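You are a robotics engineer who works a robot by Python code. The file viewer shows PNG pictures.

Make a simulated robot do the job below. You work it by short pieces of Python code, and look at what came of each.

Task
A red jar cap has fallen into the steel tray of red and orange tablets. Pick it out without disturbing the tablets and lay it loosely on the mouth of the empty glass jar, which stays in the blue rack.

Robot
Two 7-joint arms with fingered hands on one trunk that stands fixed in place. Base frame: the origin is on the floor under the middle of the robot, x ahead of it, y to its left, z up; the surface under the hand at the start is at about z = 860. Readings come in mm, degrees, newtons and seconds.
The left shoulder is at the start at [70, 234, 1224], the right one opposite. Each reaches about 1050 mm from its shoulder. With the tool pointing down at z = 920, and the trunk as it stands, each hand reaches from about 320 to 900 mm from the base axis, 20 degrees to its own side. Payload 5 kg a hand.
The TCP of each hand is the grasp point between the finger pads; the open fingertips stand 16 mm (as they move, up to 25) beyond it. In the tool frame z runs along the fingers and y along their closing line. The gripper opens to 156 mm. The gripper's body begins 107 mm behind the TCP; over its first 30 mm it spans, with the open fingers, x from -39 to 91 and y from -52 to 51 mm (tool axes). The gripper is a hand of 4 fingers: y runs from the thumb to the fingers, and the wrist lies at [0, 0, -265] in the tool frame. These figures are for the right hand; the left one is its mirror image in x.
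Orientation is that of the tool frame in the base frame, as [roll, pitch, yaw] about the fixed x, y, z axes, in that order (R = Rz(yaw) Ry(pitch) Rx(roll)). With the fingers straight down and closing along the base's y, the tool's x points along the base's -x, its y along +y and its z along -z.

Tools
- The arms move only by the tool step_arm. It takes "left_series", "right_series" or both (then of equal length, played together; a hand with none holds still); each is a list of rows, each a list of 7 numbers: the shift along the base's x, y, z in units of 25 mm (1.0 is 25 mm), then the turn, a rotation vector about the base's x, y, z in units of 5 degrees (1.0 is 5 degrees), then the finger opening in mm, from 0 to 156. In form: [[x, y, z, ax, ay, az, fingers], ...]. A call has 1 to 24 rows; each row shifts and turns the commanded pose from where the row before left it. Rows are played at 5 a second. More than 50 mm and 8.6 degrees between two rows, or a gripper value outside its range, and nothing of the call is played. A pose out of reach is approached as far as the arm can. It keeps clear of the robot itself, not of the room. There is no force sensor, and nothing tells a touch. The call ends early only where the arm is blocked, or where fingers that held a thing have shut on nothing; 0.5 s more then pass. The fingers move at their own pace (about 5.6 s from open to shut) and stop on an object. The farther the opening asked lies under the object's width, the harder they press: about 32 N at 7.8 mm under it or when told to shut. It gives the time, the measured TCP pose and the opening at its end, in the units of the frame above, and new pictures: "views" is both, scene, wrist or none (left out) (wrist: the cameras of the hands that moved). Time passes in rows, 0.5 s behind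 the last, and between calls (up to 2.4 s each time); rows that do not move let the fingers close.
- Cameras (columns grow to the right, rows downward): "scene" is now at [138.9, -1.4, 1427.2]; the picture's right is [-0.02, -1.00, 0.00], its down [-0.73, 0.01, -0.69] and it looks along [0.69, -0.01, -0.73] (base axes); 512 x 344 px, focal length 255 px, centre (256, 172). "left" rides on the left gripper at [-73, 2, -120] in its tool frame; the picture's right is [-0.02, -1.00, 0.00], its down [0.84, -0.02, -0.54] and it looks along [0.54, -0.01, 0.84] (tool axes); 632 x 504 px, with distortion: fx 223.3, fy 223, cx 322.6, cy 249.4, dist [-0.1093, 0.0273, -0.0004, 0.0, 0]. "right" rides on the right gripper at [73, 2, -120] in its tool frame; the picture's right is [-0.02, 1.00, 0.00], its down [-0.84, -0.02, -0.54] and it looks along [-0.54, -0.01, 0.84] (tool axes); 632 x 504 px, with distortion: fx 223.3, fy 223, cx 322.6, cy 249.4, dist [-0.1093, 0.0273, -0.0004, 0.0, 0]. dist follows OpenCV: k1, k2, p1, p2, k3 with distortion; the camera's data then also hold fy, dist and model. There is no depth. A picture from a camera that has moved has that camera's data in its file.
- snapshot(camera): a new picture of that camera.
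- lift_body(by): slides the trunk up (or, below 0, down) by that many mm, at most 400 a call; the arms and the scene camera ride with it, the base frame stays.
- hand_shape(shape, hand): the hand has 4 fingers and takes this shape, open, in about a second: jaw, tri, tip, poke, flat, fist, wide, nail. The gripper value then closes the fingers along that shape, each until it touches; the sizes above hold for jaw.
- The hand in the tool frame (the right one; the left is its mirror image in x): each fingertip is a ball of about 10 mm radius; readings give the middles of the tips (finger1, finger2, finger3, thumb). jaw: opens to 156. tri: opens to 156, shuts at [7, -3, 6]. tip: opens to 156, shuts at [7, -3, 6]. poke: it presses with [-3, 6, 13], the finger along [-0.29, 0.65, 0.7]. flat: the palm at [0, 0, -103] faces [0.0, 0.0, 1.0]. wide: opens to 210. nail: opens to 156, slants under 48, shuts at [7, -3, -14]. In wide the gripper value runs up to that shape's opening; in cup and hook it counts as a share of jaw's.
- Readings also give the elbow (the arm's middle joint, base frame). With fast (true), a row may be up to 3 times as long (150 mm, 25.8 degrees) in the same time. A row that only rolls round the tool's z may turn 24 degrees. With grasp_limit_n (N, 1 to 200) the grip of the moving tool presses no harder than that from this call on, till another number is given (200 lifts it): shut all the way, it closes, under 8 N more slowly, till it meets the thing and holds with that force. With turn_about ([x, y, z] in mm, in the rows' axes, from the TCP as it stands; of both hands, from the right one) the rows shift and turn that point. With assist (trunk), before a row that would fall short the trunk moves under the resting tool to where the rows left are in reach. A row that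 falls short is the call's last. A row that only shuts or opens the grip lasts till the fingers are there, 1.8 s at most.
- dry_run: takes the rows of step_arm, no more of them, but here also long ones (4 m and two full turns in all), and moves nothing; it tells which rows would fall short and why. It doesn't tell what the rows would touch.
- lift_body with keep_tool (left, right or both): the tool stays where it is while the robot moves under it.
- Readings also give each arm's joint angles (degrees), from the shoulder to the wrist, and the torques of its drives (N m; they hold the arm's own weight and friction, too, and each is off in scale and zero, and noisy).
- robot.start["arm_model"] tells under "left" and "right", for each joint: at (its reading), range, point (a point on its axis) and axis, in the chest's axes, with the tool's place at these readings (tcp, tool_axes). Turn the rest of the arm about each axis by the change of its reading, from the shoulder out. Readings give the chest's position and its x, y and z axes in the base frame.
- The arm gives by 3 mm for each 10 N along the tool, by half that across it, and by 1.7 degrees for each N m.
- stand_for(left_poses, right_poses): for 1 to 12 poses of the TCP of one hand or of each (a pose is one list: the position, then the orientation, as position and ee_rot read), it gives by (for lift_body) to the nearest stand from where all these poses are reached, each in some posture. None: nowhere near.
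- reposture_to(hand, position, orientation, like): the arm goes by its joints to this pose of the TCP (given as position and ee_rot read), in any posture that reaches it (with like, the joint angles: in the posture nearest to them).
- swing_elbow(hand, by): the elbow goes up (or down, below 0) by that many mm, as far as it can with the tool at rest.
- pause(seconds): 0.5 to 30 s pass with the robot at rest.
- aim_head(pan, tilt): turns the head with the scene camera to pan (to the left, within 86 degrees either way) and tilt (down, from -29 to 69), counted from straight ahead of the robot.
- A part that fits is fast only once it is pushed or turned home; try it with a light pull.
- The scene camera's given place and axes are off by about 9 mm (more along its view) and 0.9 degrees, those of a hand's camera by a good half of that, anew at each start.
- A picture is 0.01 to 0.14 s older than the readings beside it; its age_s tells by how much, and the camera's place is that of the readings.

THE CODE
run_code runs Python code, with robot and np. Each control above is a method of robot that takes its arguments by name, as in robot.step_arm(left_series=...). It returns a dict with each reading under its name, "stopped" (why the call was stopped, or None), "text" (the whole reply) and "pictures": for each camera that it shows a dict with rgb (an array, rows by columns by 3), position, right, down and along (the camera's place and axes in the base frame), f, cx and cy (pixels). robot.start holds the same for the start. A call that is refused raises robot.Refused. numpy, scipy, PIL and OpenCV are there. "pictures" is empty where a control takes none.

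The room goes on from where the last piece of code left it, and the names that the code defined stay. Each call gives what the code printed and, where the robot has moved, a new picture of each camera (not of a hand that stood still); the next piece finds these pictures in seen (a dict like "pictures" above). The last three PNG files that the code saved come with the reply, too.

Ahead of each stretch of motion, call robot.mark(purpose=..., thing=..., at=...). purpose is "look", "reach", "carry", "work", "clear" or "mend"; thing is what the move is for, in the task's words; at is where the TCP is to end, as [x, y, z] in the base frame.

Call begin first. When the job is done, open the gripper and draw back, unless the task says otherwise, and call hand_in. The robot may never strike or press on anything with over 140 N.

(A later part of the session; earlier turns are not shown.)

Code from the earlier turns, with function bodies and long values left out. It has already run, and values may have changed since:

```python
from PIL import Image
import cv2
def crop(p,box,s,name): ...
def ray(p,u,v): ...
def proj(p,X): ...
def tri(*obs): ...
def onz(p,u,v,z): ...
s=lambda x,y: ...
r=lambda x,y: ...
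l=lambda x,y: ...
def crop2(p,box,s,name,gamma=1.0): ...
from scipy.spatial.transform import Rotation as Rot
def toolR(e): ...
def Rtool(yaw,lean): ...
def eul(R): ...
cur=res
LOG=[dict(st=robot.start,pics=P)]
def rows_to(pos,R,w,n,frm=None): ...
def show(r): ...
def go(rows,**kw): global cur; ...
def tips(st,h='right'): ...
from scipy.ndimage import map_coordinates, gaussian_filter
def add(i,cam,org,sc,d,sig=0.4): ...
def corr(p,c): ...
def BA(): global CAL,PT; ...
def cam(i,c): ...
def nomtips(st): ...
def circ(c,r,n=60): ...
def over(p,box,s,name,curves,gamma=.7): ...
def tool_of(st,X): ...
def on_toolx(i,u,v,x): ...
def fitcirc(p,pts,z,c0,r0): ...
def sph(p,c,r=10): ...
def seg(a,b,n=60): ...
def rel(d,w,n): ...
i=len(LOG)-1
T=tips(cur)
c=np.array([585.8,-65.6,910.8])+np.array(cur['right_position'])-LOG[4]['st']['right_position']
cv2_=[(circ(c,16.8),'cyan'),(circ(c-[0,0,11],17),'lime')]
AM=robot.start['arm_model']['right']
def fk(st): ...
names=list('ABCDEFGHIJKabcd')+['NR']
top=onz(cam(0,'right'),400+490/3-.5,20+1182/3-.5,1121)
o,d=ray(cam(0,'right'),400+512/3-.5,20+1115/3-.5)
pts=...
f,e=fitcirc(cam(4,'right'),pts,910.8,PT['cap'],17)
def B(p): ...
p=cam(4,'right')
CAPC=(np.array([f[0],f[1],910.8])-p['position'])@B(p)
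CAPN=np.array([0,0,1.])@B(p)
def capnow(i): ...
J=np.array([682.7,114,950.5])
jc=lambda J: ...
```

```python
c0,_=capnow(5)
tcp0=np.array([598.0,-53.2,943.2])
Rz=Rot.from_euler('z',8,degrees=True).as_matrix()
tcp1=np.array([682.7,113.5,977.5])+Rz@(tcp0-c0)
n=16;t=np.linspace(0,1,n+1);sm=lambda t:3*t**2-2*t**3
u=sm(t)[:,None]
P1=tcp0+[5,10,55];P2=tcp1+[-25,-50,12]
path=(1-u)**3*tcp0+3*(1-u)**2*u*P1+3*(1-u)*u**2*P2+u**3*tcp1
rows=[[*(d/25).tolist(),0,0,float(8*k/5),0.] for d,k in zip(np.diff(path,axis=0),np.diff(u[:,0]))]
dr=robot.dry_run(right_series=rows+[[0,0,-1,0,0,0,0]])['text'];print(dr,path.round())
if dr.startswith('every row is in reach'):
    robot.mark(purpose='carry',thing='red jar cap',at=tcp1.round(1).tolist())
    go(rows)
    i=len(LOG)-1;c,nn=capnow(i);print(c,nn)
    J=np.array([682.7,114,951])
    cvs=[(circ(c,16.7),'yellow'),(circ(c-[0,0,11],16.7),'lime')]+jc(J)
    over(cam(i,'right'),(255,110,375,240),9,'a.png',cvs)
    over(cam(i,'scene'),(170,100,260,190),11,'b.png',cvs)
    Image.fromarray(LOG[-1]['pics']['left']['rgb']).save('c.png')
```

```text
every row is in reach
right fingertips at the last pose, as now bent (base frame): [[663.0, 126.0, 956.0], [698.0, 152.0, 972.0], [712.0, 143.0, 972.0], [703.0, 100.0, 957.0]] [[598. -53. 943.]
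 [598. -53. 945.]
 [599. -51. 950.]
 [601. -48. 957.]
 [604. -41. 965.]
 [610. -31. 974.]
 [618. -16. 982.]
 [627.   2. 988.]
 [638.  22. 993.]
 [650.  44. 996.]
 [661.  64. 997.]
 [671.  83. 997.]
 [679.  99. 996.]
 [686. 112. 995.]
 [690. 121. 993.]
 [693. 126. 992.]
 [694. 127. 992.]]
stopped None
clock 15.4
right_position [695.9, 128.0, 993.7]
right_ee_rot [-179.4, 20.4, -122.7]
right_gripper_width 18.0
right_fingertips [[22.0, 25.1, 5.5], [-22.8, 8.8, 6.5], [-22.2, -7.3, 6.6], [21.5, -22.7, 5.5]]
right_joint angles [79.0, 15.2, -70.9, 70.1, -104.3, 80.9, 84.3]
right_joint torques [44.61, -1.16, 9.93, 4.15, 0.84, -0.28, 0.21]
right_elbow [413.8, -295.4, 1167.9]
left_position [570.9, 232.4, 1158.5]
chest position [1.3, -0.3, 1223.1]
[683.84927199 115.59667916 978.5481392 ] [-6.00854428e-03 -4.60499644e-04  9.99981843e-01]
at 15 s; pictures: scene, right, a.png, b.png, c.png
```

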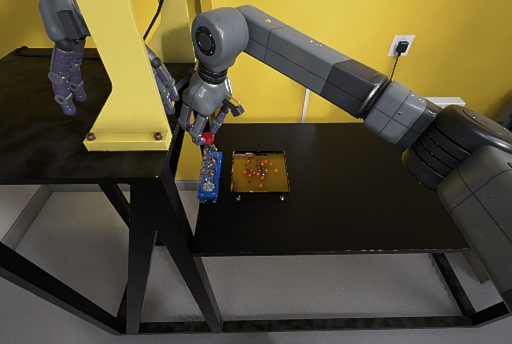

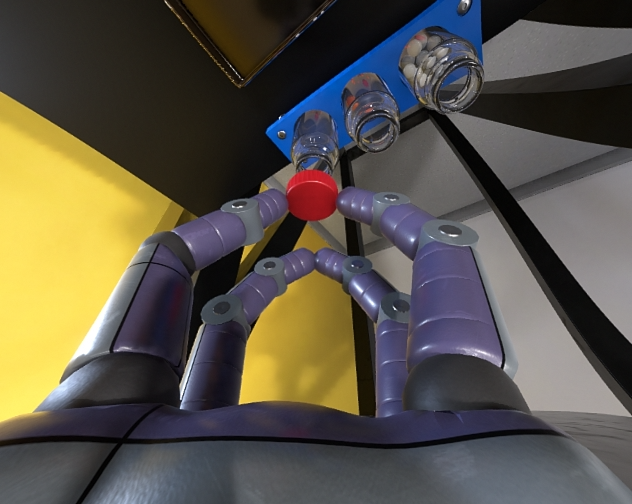

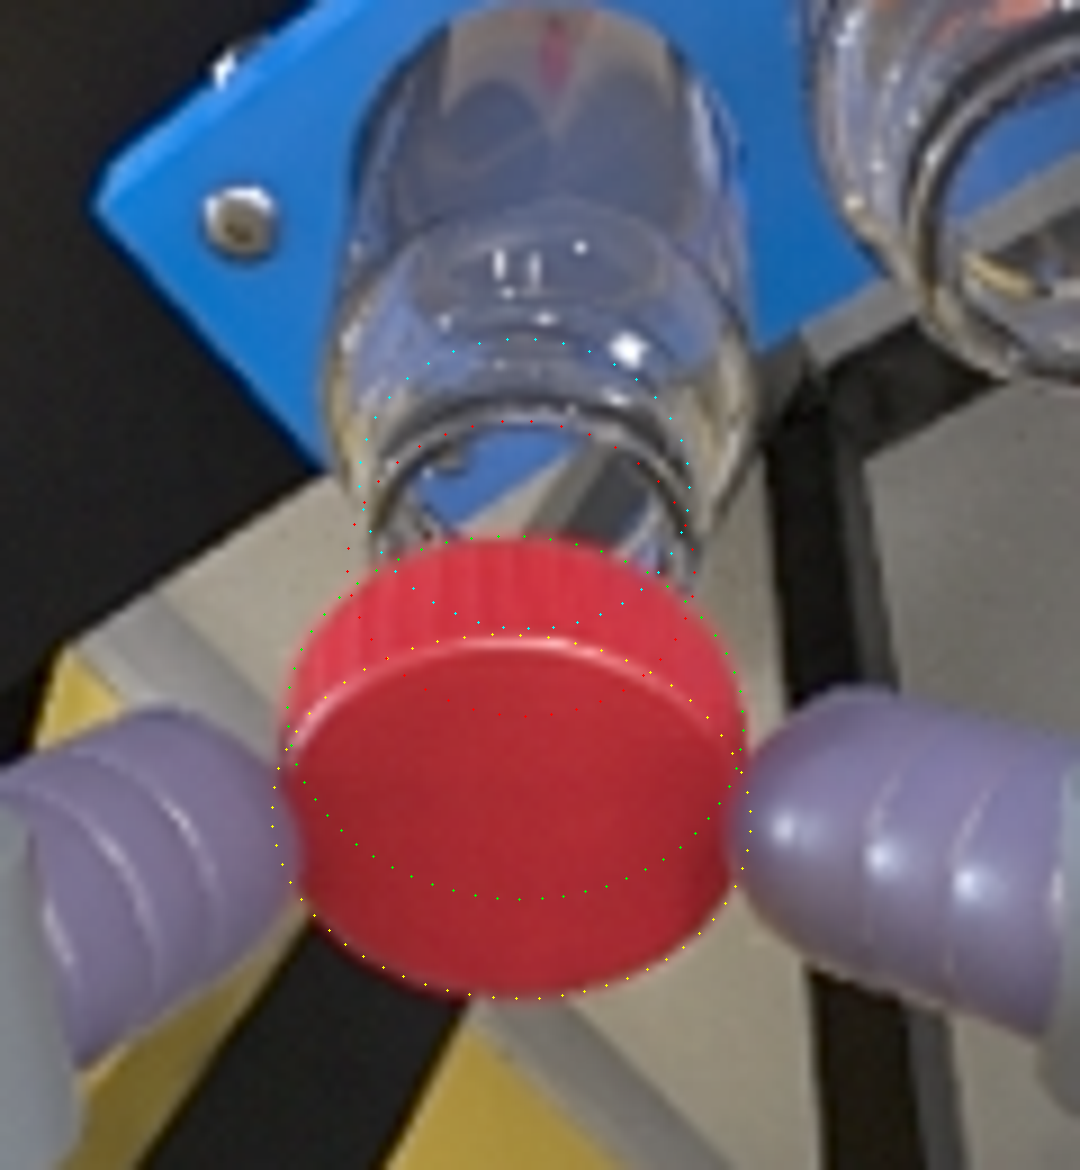

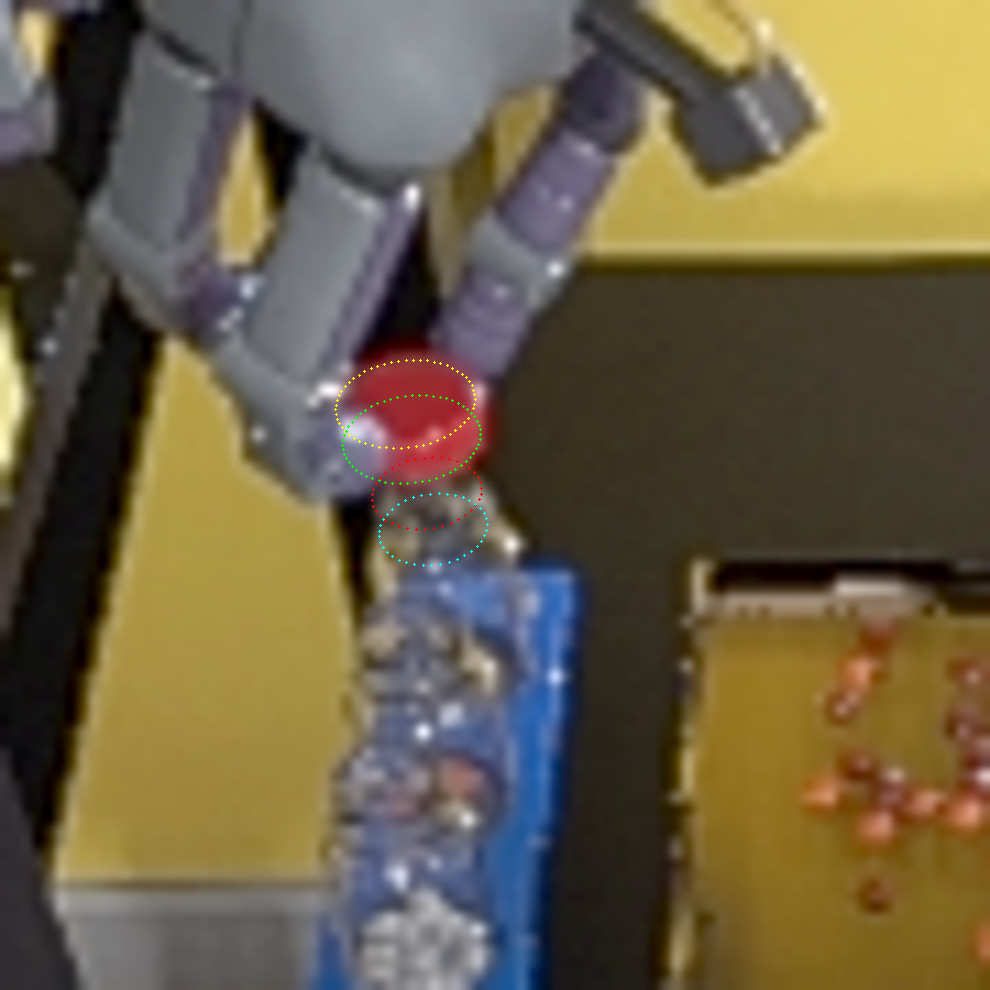

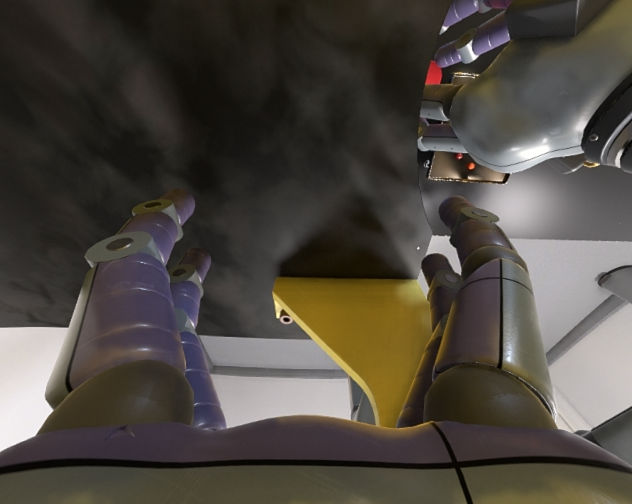

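```python
p6=cam(6,'right')
crop2(p6,(280,100,355,190),14,'a.png',0.8)
crop2(p6,(335,15,495,165),7,'b.png',0.8)
crop2(p6,(215,0,495,170),4,'c.png',0.8)
```

```text
at 15 s; pictures: a.png, b.png, c.png
```

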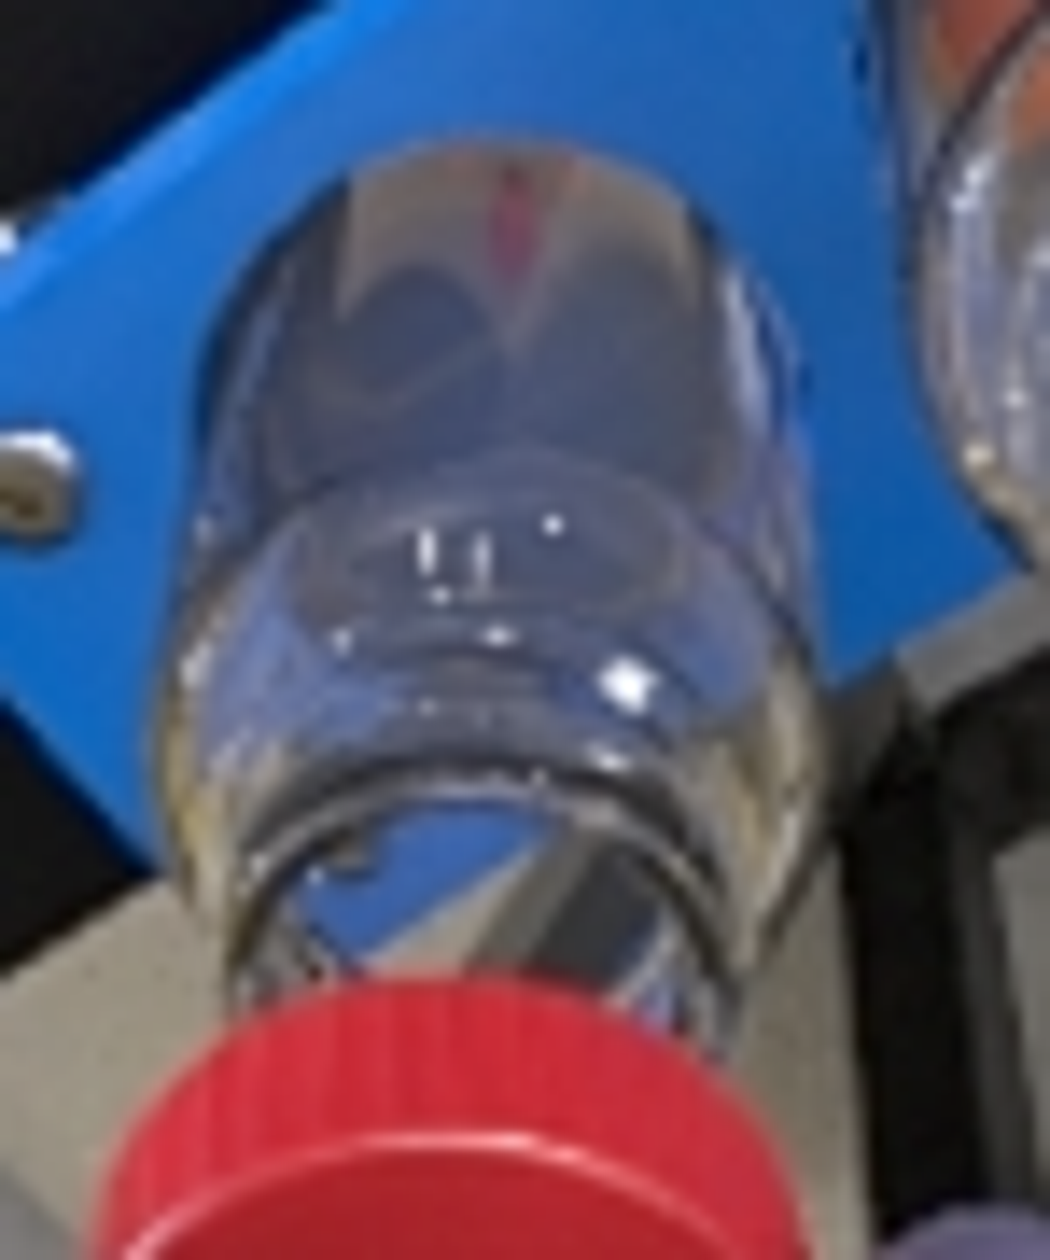

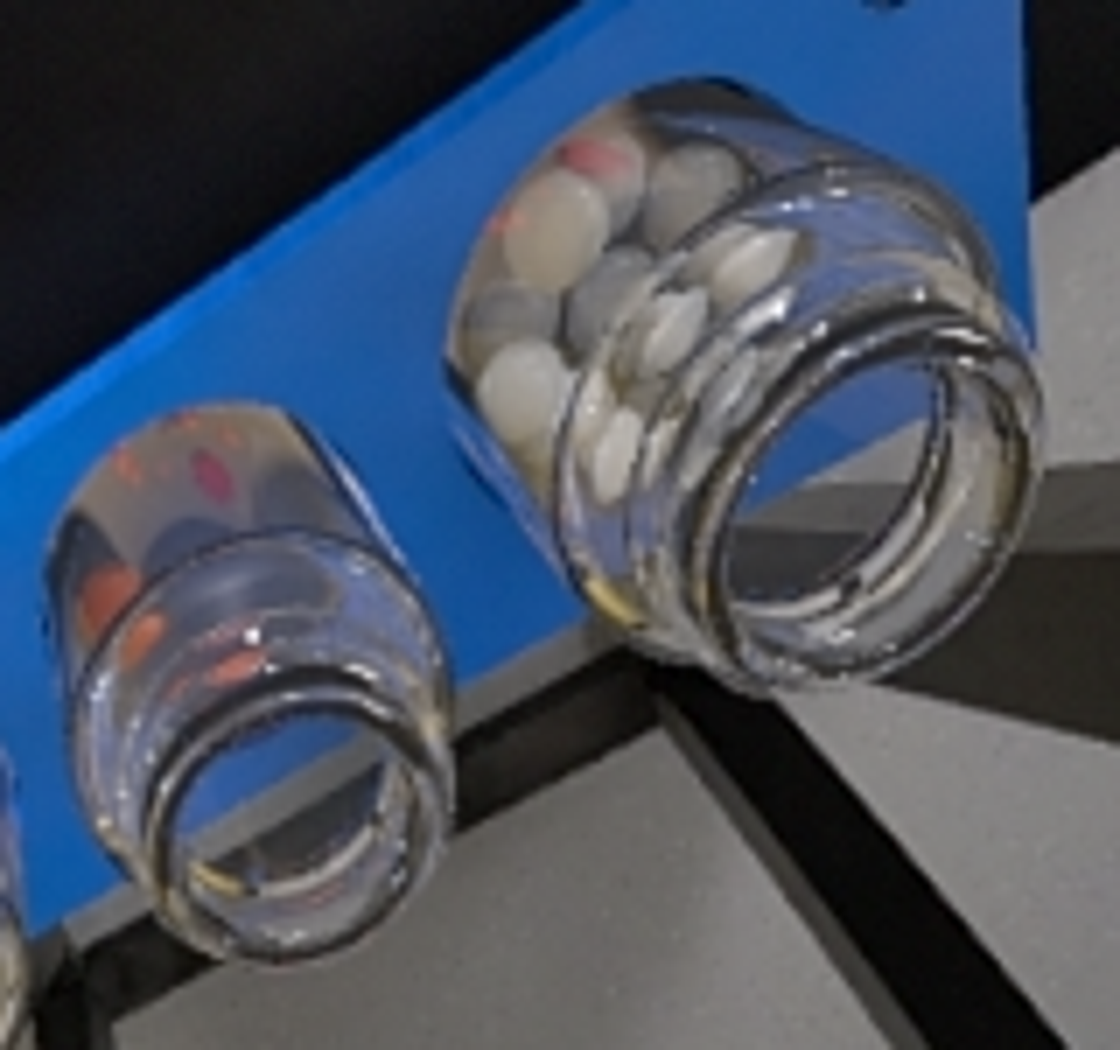

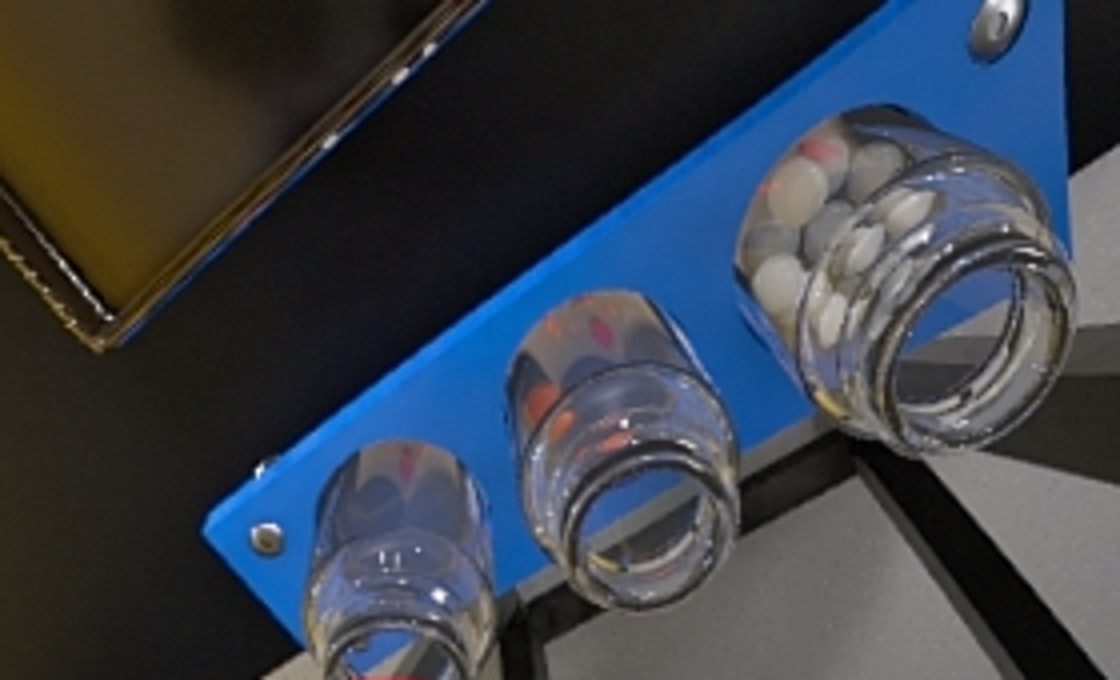

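```python
far=[(280+x/14-.5,100+y/14-.5) for x,y in [(226,985),(245,885),(330,805),(480,772),(620,800),(712,885),(742,1000)]]
mid=[(335+x/7-.5,15+y/7-.5) for x,y in [(152,850),(185,762),(250,708),(330,692),(405,725),(443,805),(418,895),(350,948),(275,965),(190,935)]]
near=[(335+x/7-.5,15+y/7-.5) for x,y in [(700,570),(735,460),(830,355),(935,320),(1010,350),(1040,440),(1005,575),(910,665),(800,688),(725,655)]]
for z in (949,951,953):
    print(z,[fitcirc(p6,q,z,c0_,13)[0] for q,c0_ in ((far,(683,114)),(mid,(633,114)),(near,(583,114)))])
print('screw',tri((p6,255+240/9-.5,110+222/9-.5),(cam(2,'right'),315+178/12-.5,270+283/12-.5),(cam(1,'right'),335+120/15-.5,260+170/15-.5),(cam(3,'right'),325+72/15-.5,300+50/15-.5)))
print('FL',tri((p6,215+103/4-.5,350/4-.5),(cam(2,'right'),230+478/6-.5,140+914/6-.5)),PT['FL'])
f,e=fitcirc(p6,far,951,(683,114),13);J=np.array([f[0],f[1],951]);print(e)
uv=proj(p6,J)[0]
print(tri((p6,*uv),(cam(3,'right'),325+450/15-.5,300+675/15-.5),(cam(1,'right'),335+447/15-.5,260+615/15-.5),(cam(0,'right'),505+457/15-.5,215+460/15-.5)))
over(p6,(280,100,355,190),14,'a.png',[(circ(J,f[2]),'red'),(circ(J-[0,0,21],18),'yellow'),(circ(J-[0,0,56],18.5),'lime')],.8)
```

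```text
949 [array([681.38, 114.01,  13.1 ]), array([633.24, 113.78,  12.66]), array([584.31, 114.08,  12.92])]
951 [array([680.53, 112.92,  12.89]), array([633.09, 112.73,  12.49]), array([584.91, 113.02,  12.73])]
953 [array([679.72, 111.81,  12.67]), array([632.98, 111.66,  12.3 ]), array([585.53, 111.93,  12.56])]
screw (array([707. ,  96.5, 892.6]), [1.2, 0.2, 0.8, 0.5])
FL (array([700.1,  49.6, 909.2]), [0.7, 0.7]) [701.54420346  48.61752716 909.34140954]
[-0.2  0.3  0.  -0.3  0.1  0.1 -0. ]
(array([681.1, 112.1, 951.8]), [1.0, 0.1, 0.6, 0.3])
at 15 s; pictures: a.png
```

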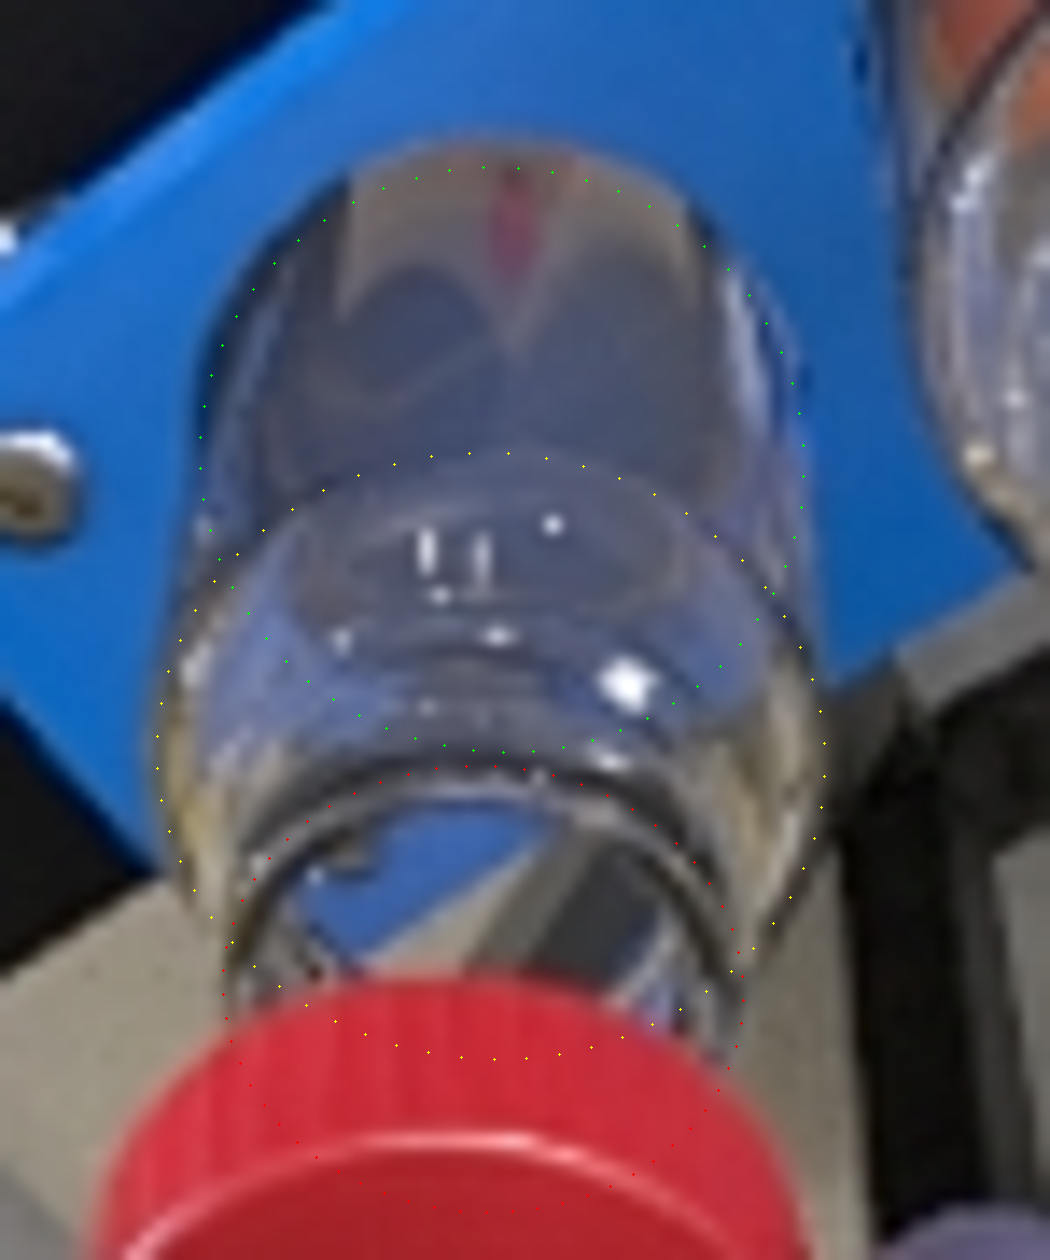

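```python
robot.mark(purpose='carry',thing='red jar cap',at=[692.5,125.3,969])
go(rel([-3.1,-2.7,-13.0],0,5))
def chk():
    i=len(LOG)-1;c,nn=capnow(i);print('cap',c.round(2),nn.round(3))
    p=cam(i,'right')
    cvs=[(circ(c,16.7),'white'),(circ(c-[0,0,11],16.7),'lime'),(circ([680.7,112.9,951],12.8),'cyan'),(circ([680.7,112.9,930],18),'yellow'),(circ([633.1,112.7,951],12.5),'red'),(circ([584.9,113,951],12.7),'red')]
    over(p,(265,115,365,235),10,'a.png',cvs,.8)
    over(p,(335,25,505,185),7,'b.png',cvs,.8)
    over(cam(i,'scene'),(180,115,240,175),15,'c.png',[],.8)
chk()
```

```text
stopped None
clock 16.6
right_position [691.5, 123.8, 981.6]
right_ee_rot [-179.4, 20.4, -122.7]
right_gripper_width 18.0
right_fingertips [[22.0, 25.1, 5.5], [-22.8, 8.8, 6.5], [-22.2, -7.3, 6.6], [21.5, -22.7, 5.5]]
right_joint angles [77.9, 16.2, -71.4, 71.5, -104.7, 80.1, 84.7]
right_joint torques [45.01, -1.59, 10.17, 4.32, 0.84, -0.25, 0.13]
right_elbow [409.0, -301.8, 1160.7]
left_position [571.0, 232.3, 1158.5]
chest position [1.3, -0.4, 1223.1]
cap [680.58 110.89 967.76] [-0.007  0.     1.   ]
at 17 s; pictures: scene, right, a.png, b.png, c.png
```

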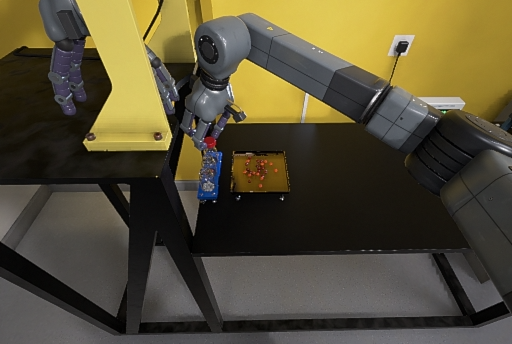

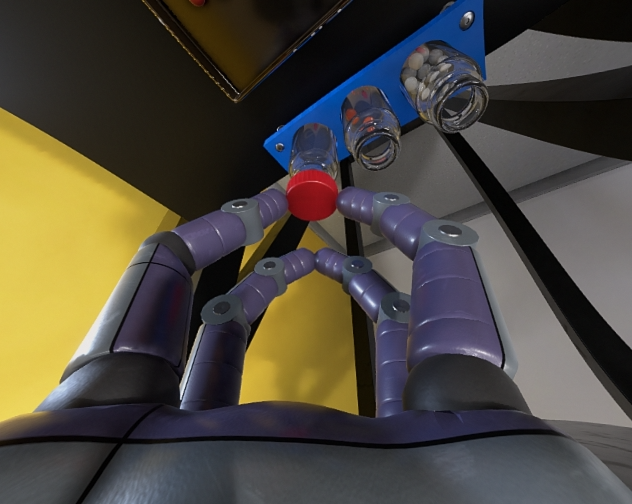

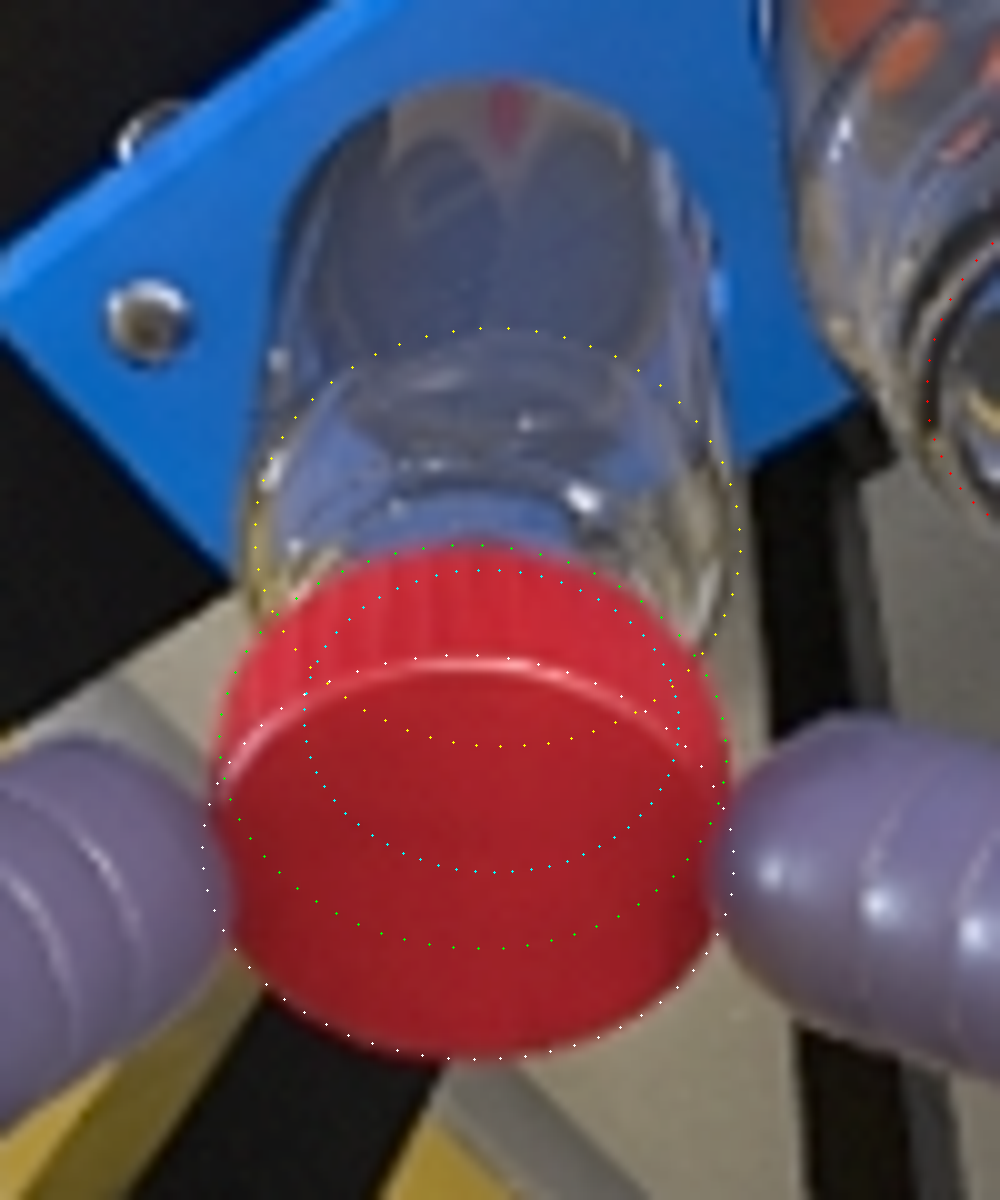

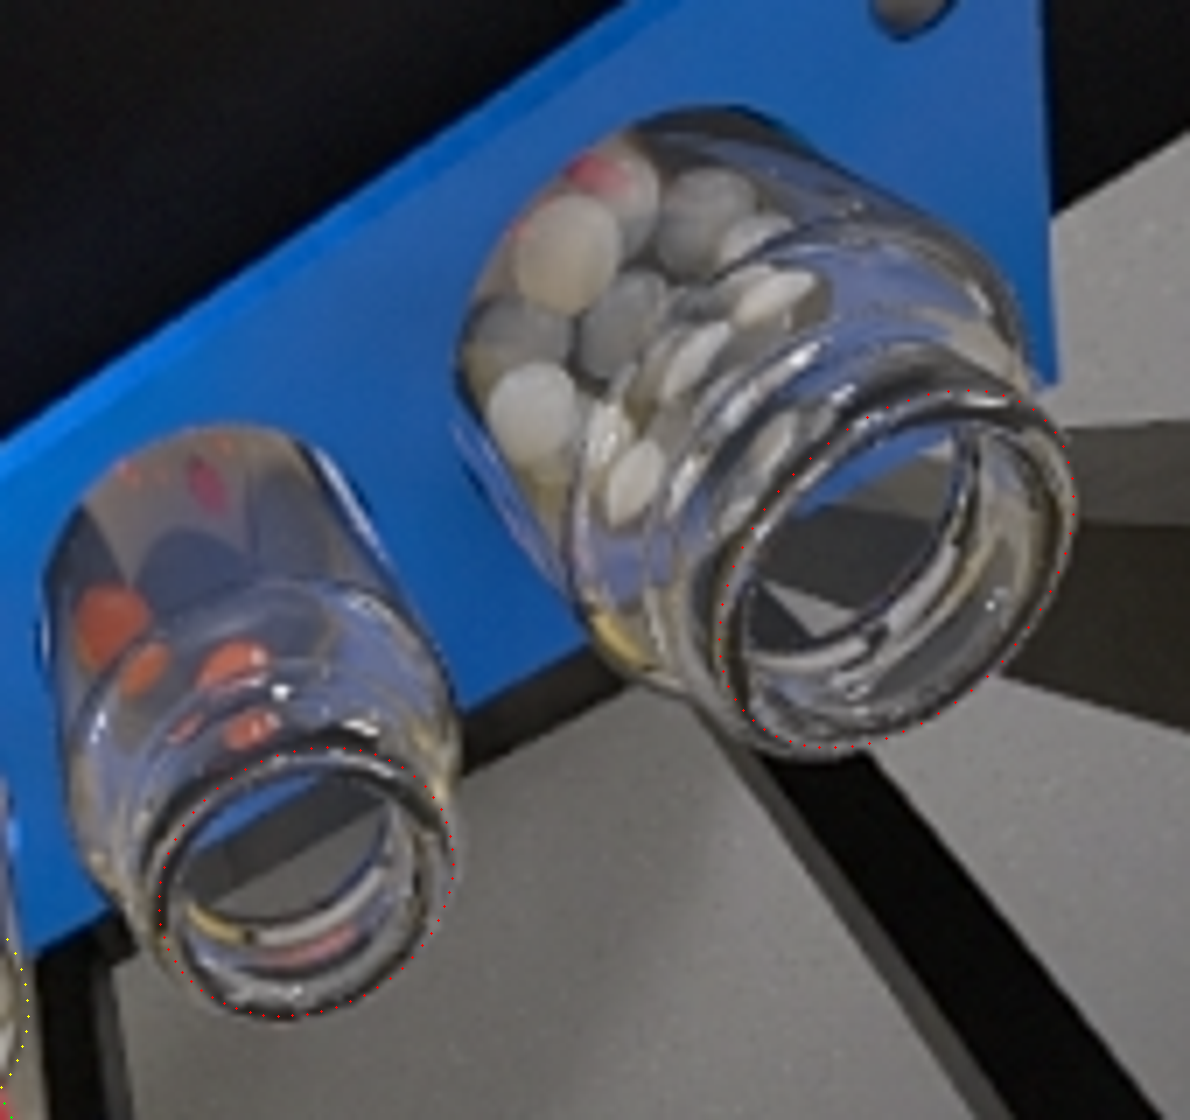

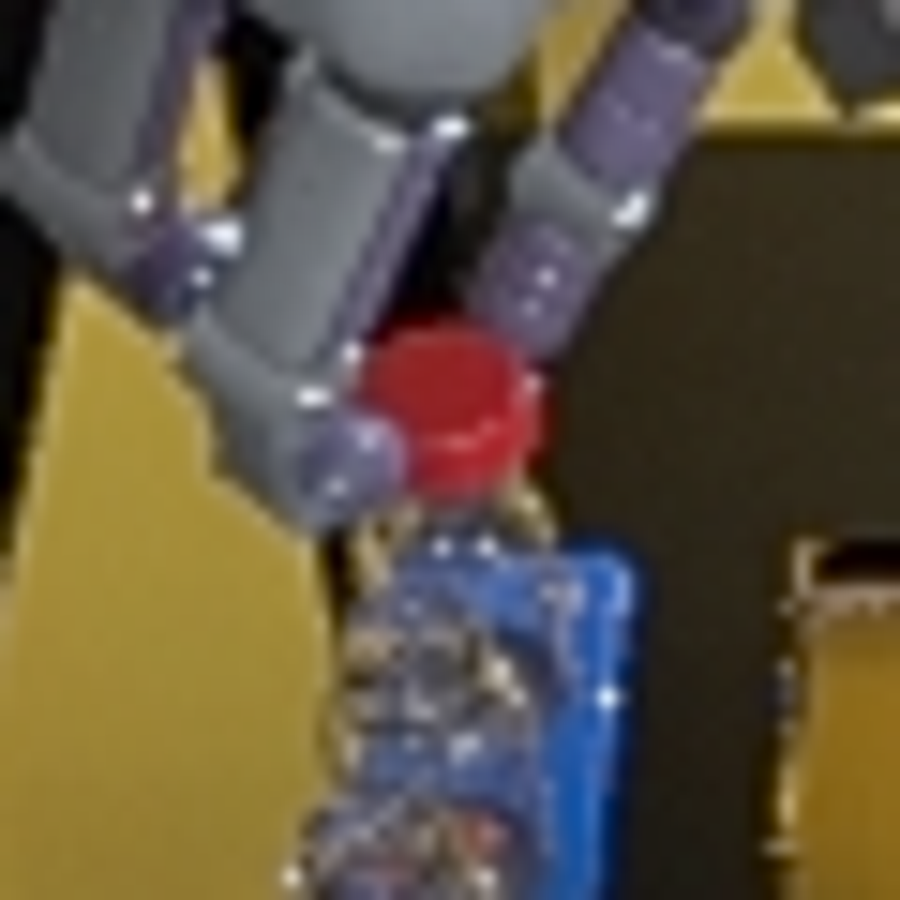

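```python
go(rel([0.5,1.8,-4.8],0,3));chk()
```

```text
stopped None
clock 17.5
right_position [690.8, 128.2, 976.9]
right_ee_rot [-179.4, 20.4, -122.7]
right_gripper_width 18.0
right_fingertips [[22.0, 25.1, 5.5], [-22.8, 8.8, 6.5], [-22.2, -7.3, 6.6], [21.5, -22.7, 5.5]]
right_joint angles [77.5, 16.0, -71.6, 71.5, -105.0, 79.6, 84.9]
right_joint torques [44.75, -1.67, 10.19, 4.25, 0.75, -0.29, 0.15]
right_elbow [408.4, -300.2, 1158.1]
left_position [570.9, 232.4, 1158.5]
chest position [1.2, -0.3, 1223.1]
cap [680.34 113.62 962.04] [-0.006 -0.     1.   ]
at 18 s; pictures: scene, right, a.png, b.png, c.png
```

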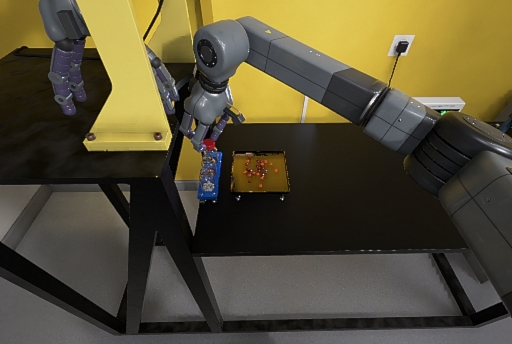

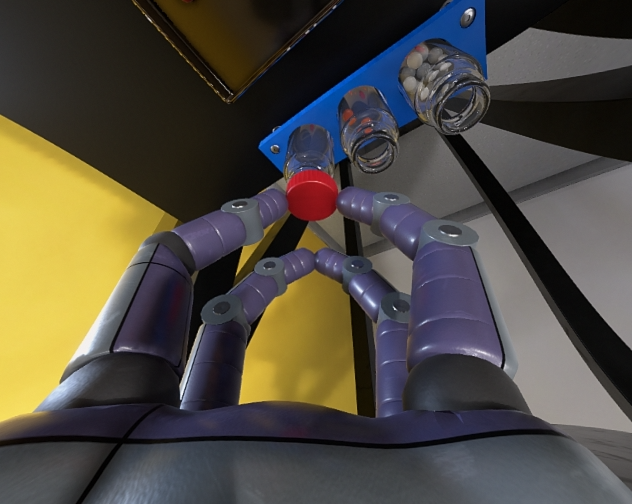

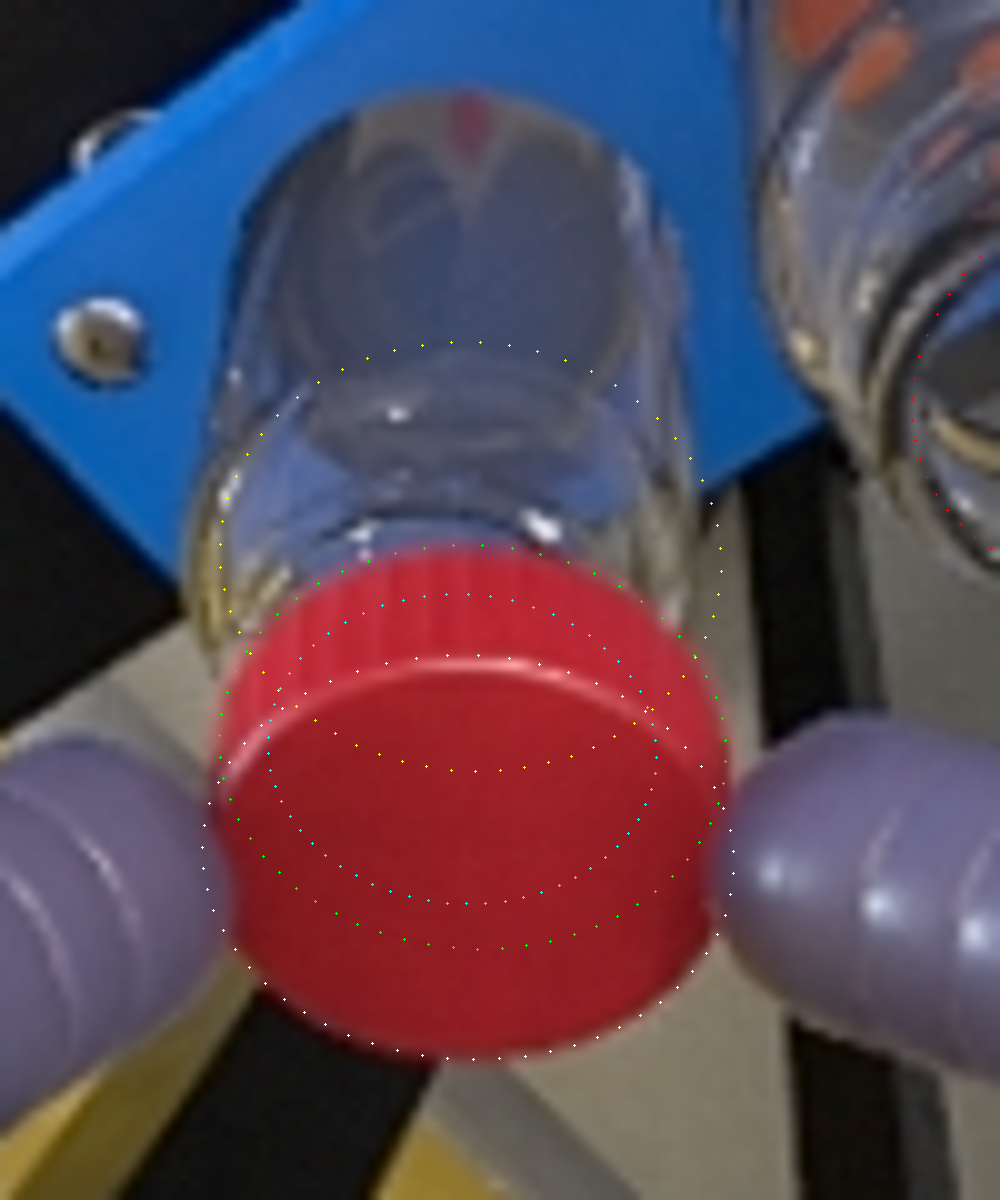

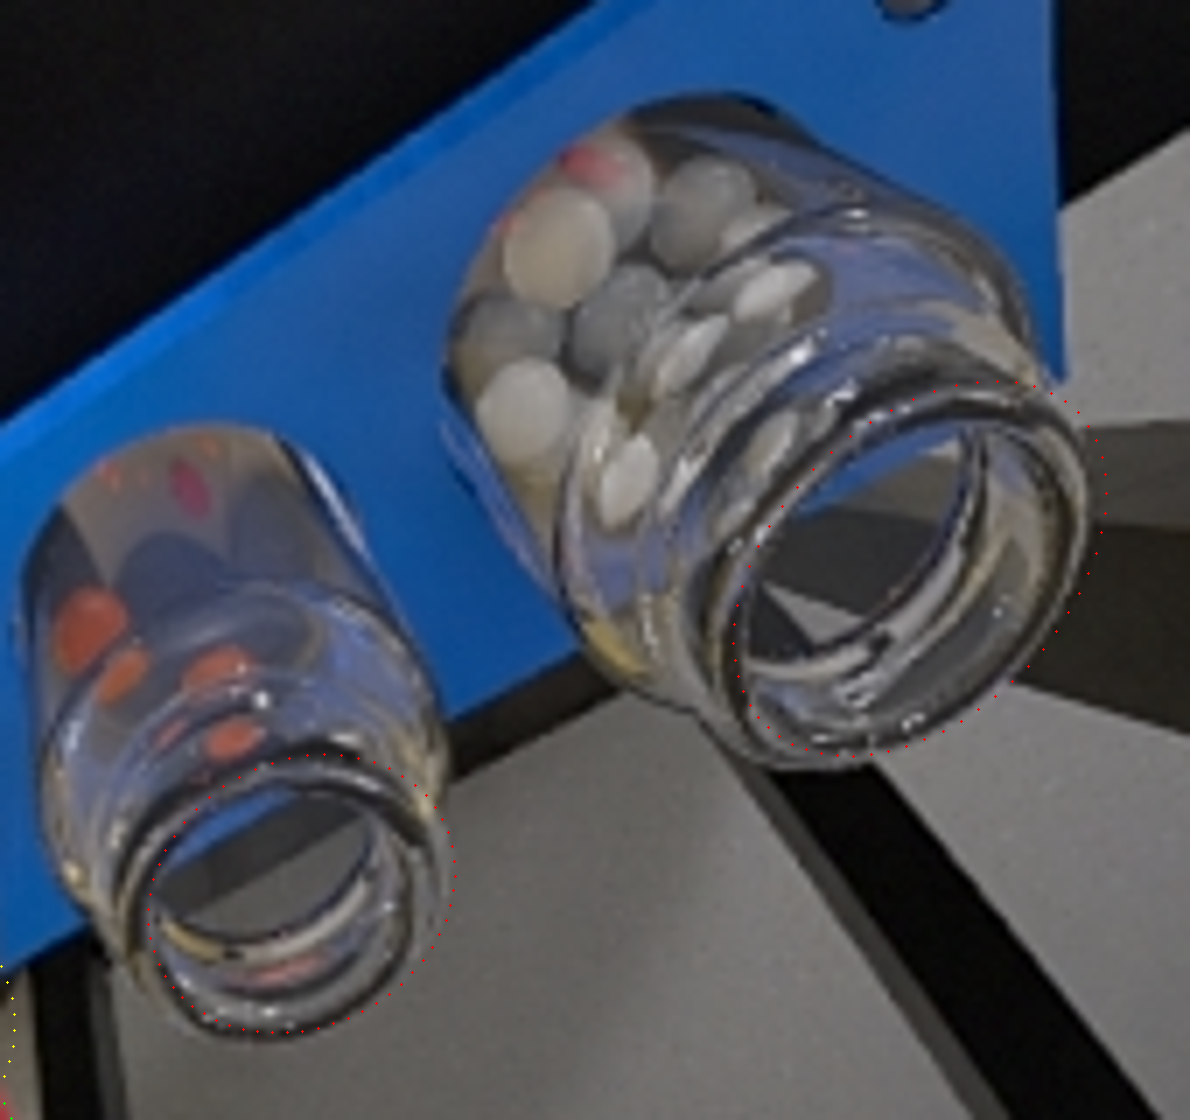

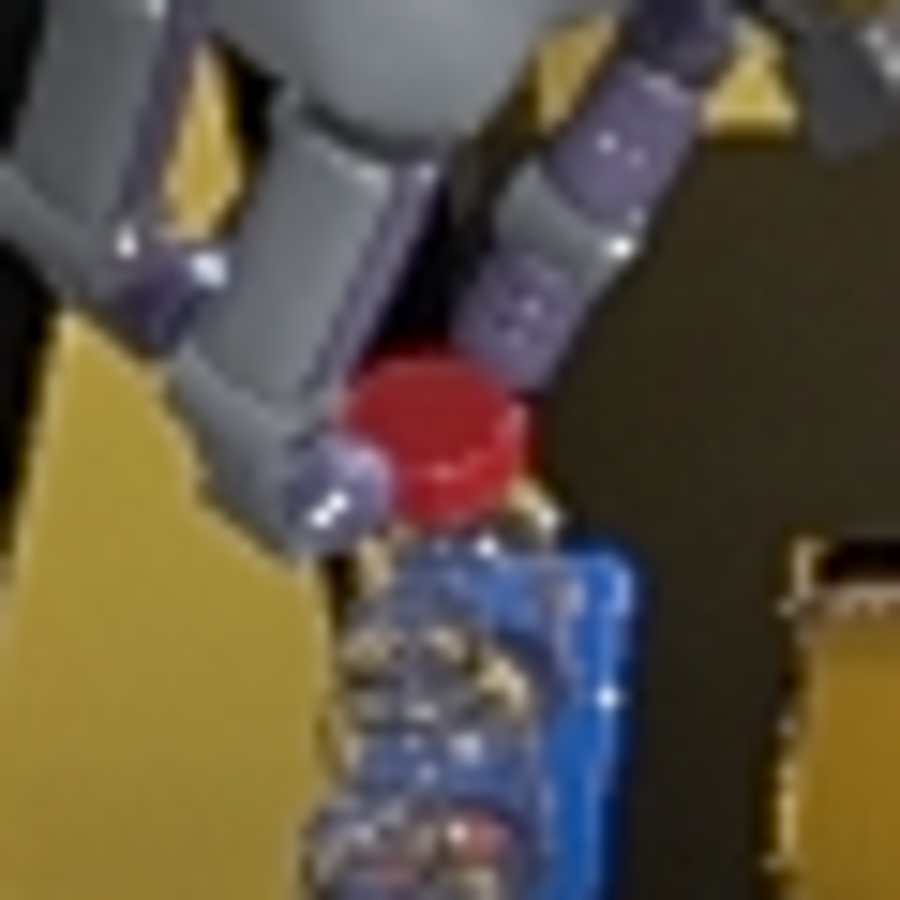

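```python
LM=[(onz(p6,255+240/9-.5,110+222/9-.5,892.6),8),(onz(p6,215+108/4-.5,335/4-.5,908),8),(np.array([633.1,112.7,951]),15),(np.array([584.9,113,951]),15),(onz(p6,335+540/7,15+300/7,890),12),(onz(p6,215+207/4,532/4,891),6)]
def ortho(p,c,h,res=.25):
    g=np.arange(-h,h+1e-6,res);X,Y=np.meshgrid(g+c[0],g+c[1]);uv=proj(p,np.stack([X.ravel(),Y.ravel(),np.full(X.size,c[2])],1))
    a=np.asarray(p['rgb']).astype('float32')
    return np.stack([map_coordinates(a[...,k],[uv[:,1],uv[:,0]],order=1,mode='nearest').reshape(X.shape) for k in range(3)],-1)
def locate(i):
    p=cam(i,'right');A=[];b=[]
    for k,(c,h) in enumerate(LM):
        T=ortho(p6,c,h);I=ortho(p,c,h+5)
        m=np.ones(T.shape,'float32')
        if k in (2,3):
            g=np.arange(-h,h+1e-6,.25);rr=np.hypot(*np.meshgrid(g,g));m*=((rr>9.5)&(rr<13.5))[...,None]
        M=cv2.matchTemplate(I,T,cv2.TM_CCOEFF_NORMED,mask=m);y,x=np.unravel_index(np.nanargmax(M),M.shape)
        sh=np.array([x,y])*.25-5;d=c-p['position']
        A+=[[1,0,-d[0]/d[2]],[0,1,-d[1]/d[2]]];b+=list(-sh)
    A=np.array(A);dl=np.linalg.lstsq(A,b,rcond=None)[0]
    print(i,'delta',dl.round(2),'res',(A@dl-b).round(1),'cap',(capnow(i)[0]+dl).round(2));return dl
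for i in (6,7,8): locate(i)
```

```text
6 delta [0. 0. 0.] res [0. 0. 0. 0. 0. 0. 0. 0. 0. 0. 0. 0.] cap [683.85 115.6  978.55]
7 delta [-0.33  1.07 -1.91] res [-0.2 -0.3 -0.2 -0.1 -0.   0.1 -0.   0.1  0.2  0.3  0.2 -0.2] cap [680.25 111.96 965.84]
8 delta [-1.6   1.16 -1.72] res [ 0.1 -0.2 -0.4  0.1  0.2  0.1 -0.1 -0.2 -0.1  0.3  0.2 -0.1] cap [678.74 114.78 960.32]
at 18 s; pictures: none, as the robot has not moved
```

```python
go(rel([1.7,-1.5,-2.0],0,3));chk();locate(len(LOG)-1)
```

```text
stopped None
clock 18.3
right_position [692.5, 126.4, 973.7]
right_ee_rot [-179.4, 20.4, -122.7]
right_gripper_width 18.0
right_fingertips [[22.0, 25.1, 5.5], [-22.8, 8.8, 6.5], [-22.2, -7.3, 6.6], [21.5, -22.7, 5.5]]
right_joint angles [77.5, 16.1, -71.6, 71.1, -105.0, 79.5, 84.5]
right_joint torques [44.61, -1.6, 10.22, 3.94, 0.82, -0.21, 0.15]
right_elbow [408.4, -300.2, 1158.1]
left_position [571.0, 232.4, 1158.5]
chest position [1.3, -0.4, 1223.1]
cap [683.09 111.76 959.22] [-0.007 -0.002  1.   ]
9 delta [-1.78  1.09 -0.33] res [ 0.1 -0.3 -0.4 -0.2  0.2  0.1  0.1  0.1  0.   0.5  0.  -0.3] cap [681.31 112.85 958.89]
at 18 s; pictures: scene, a.png, b.png, c.png
```

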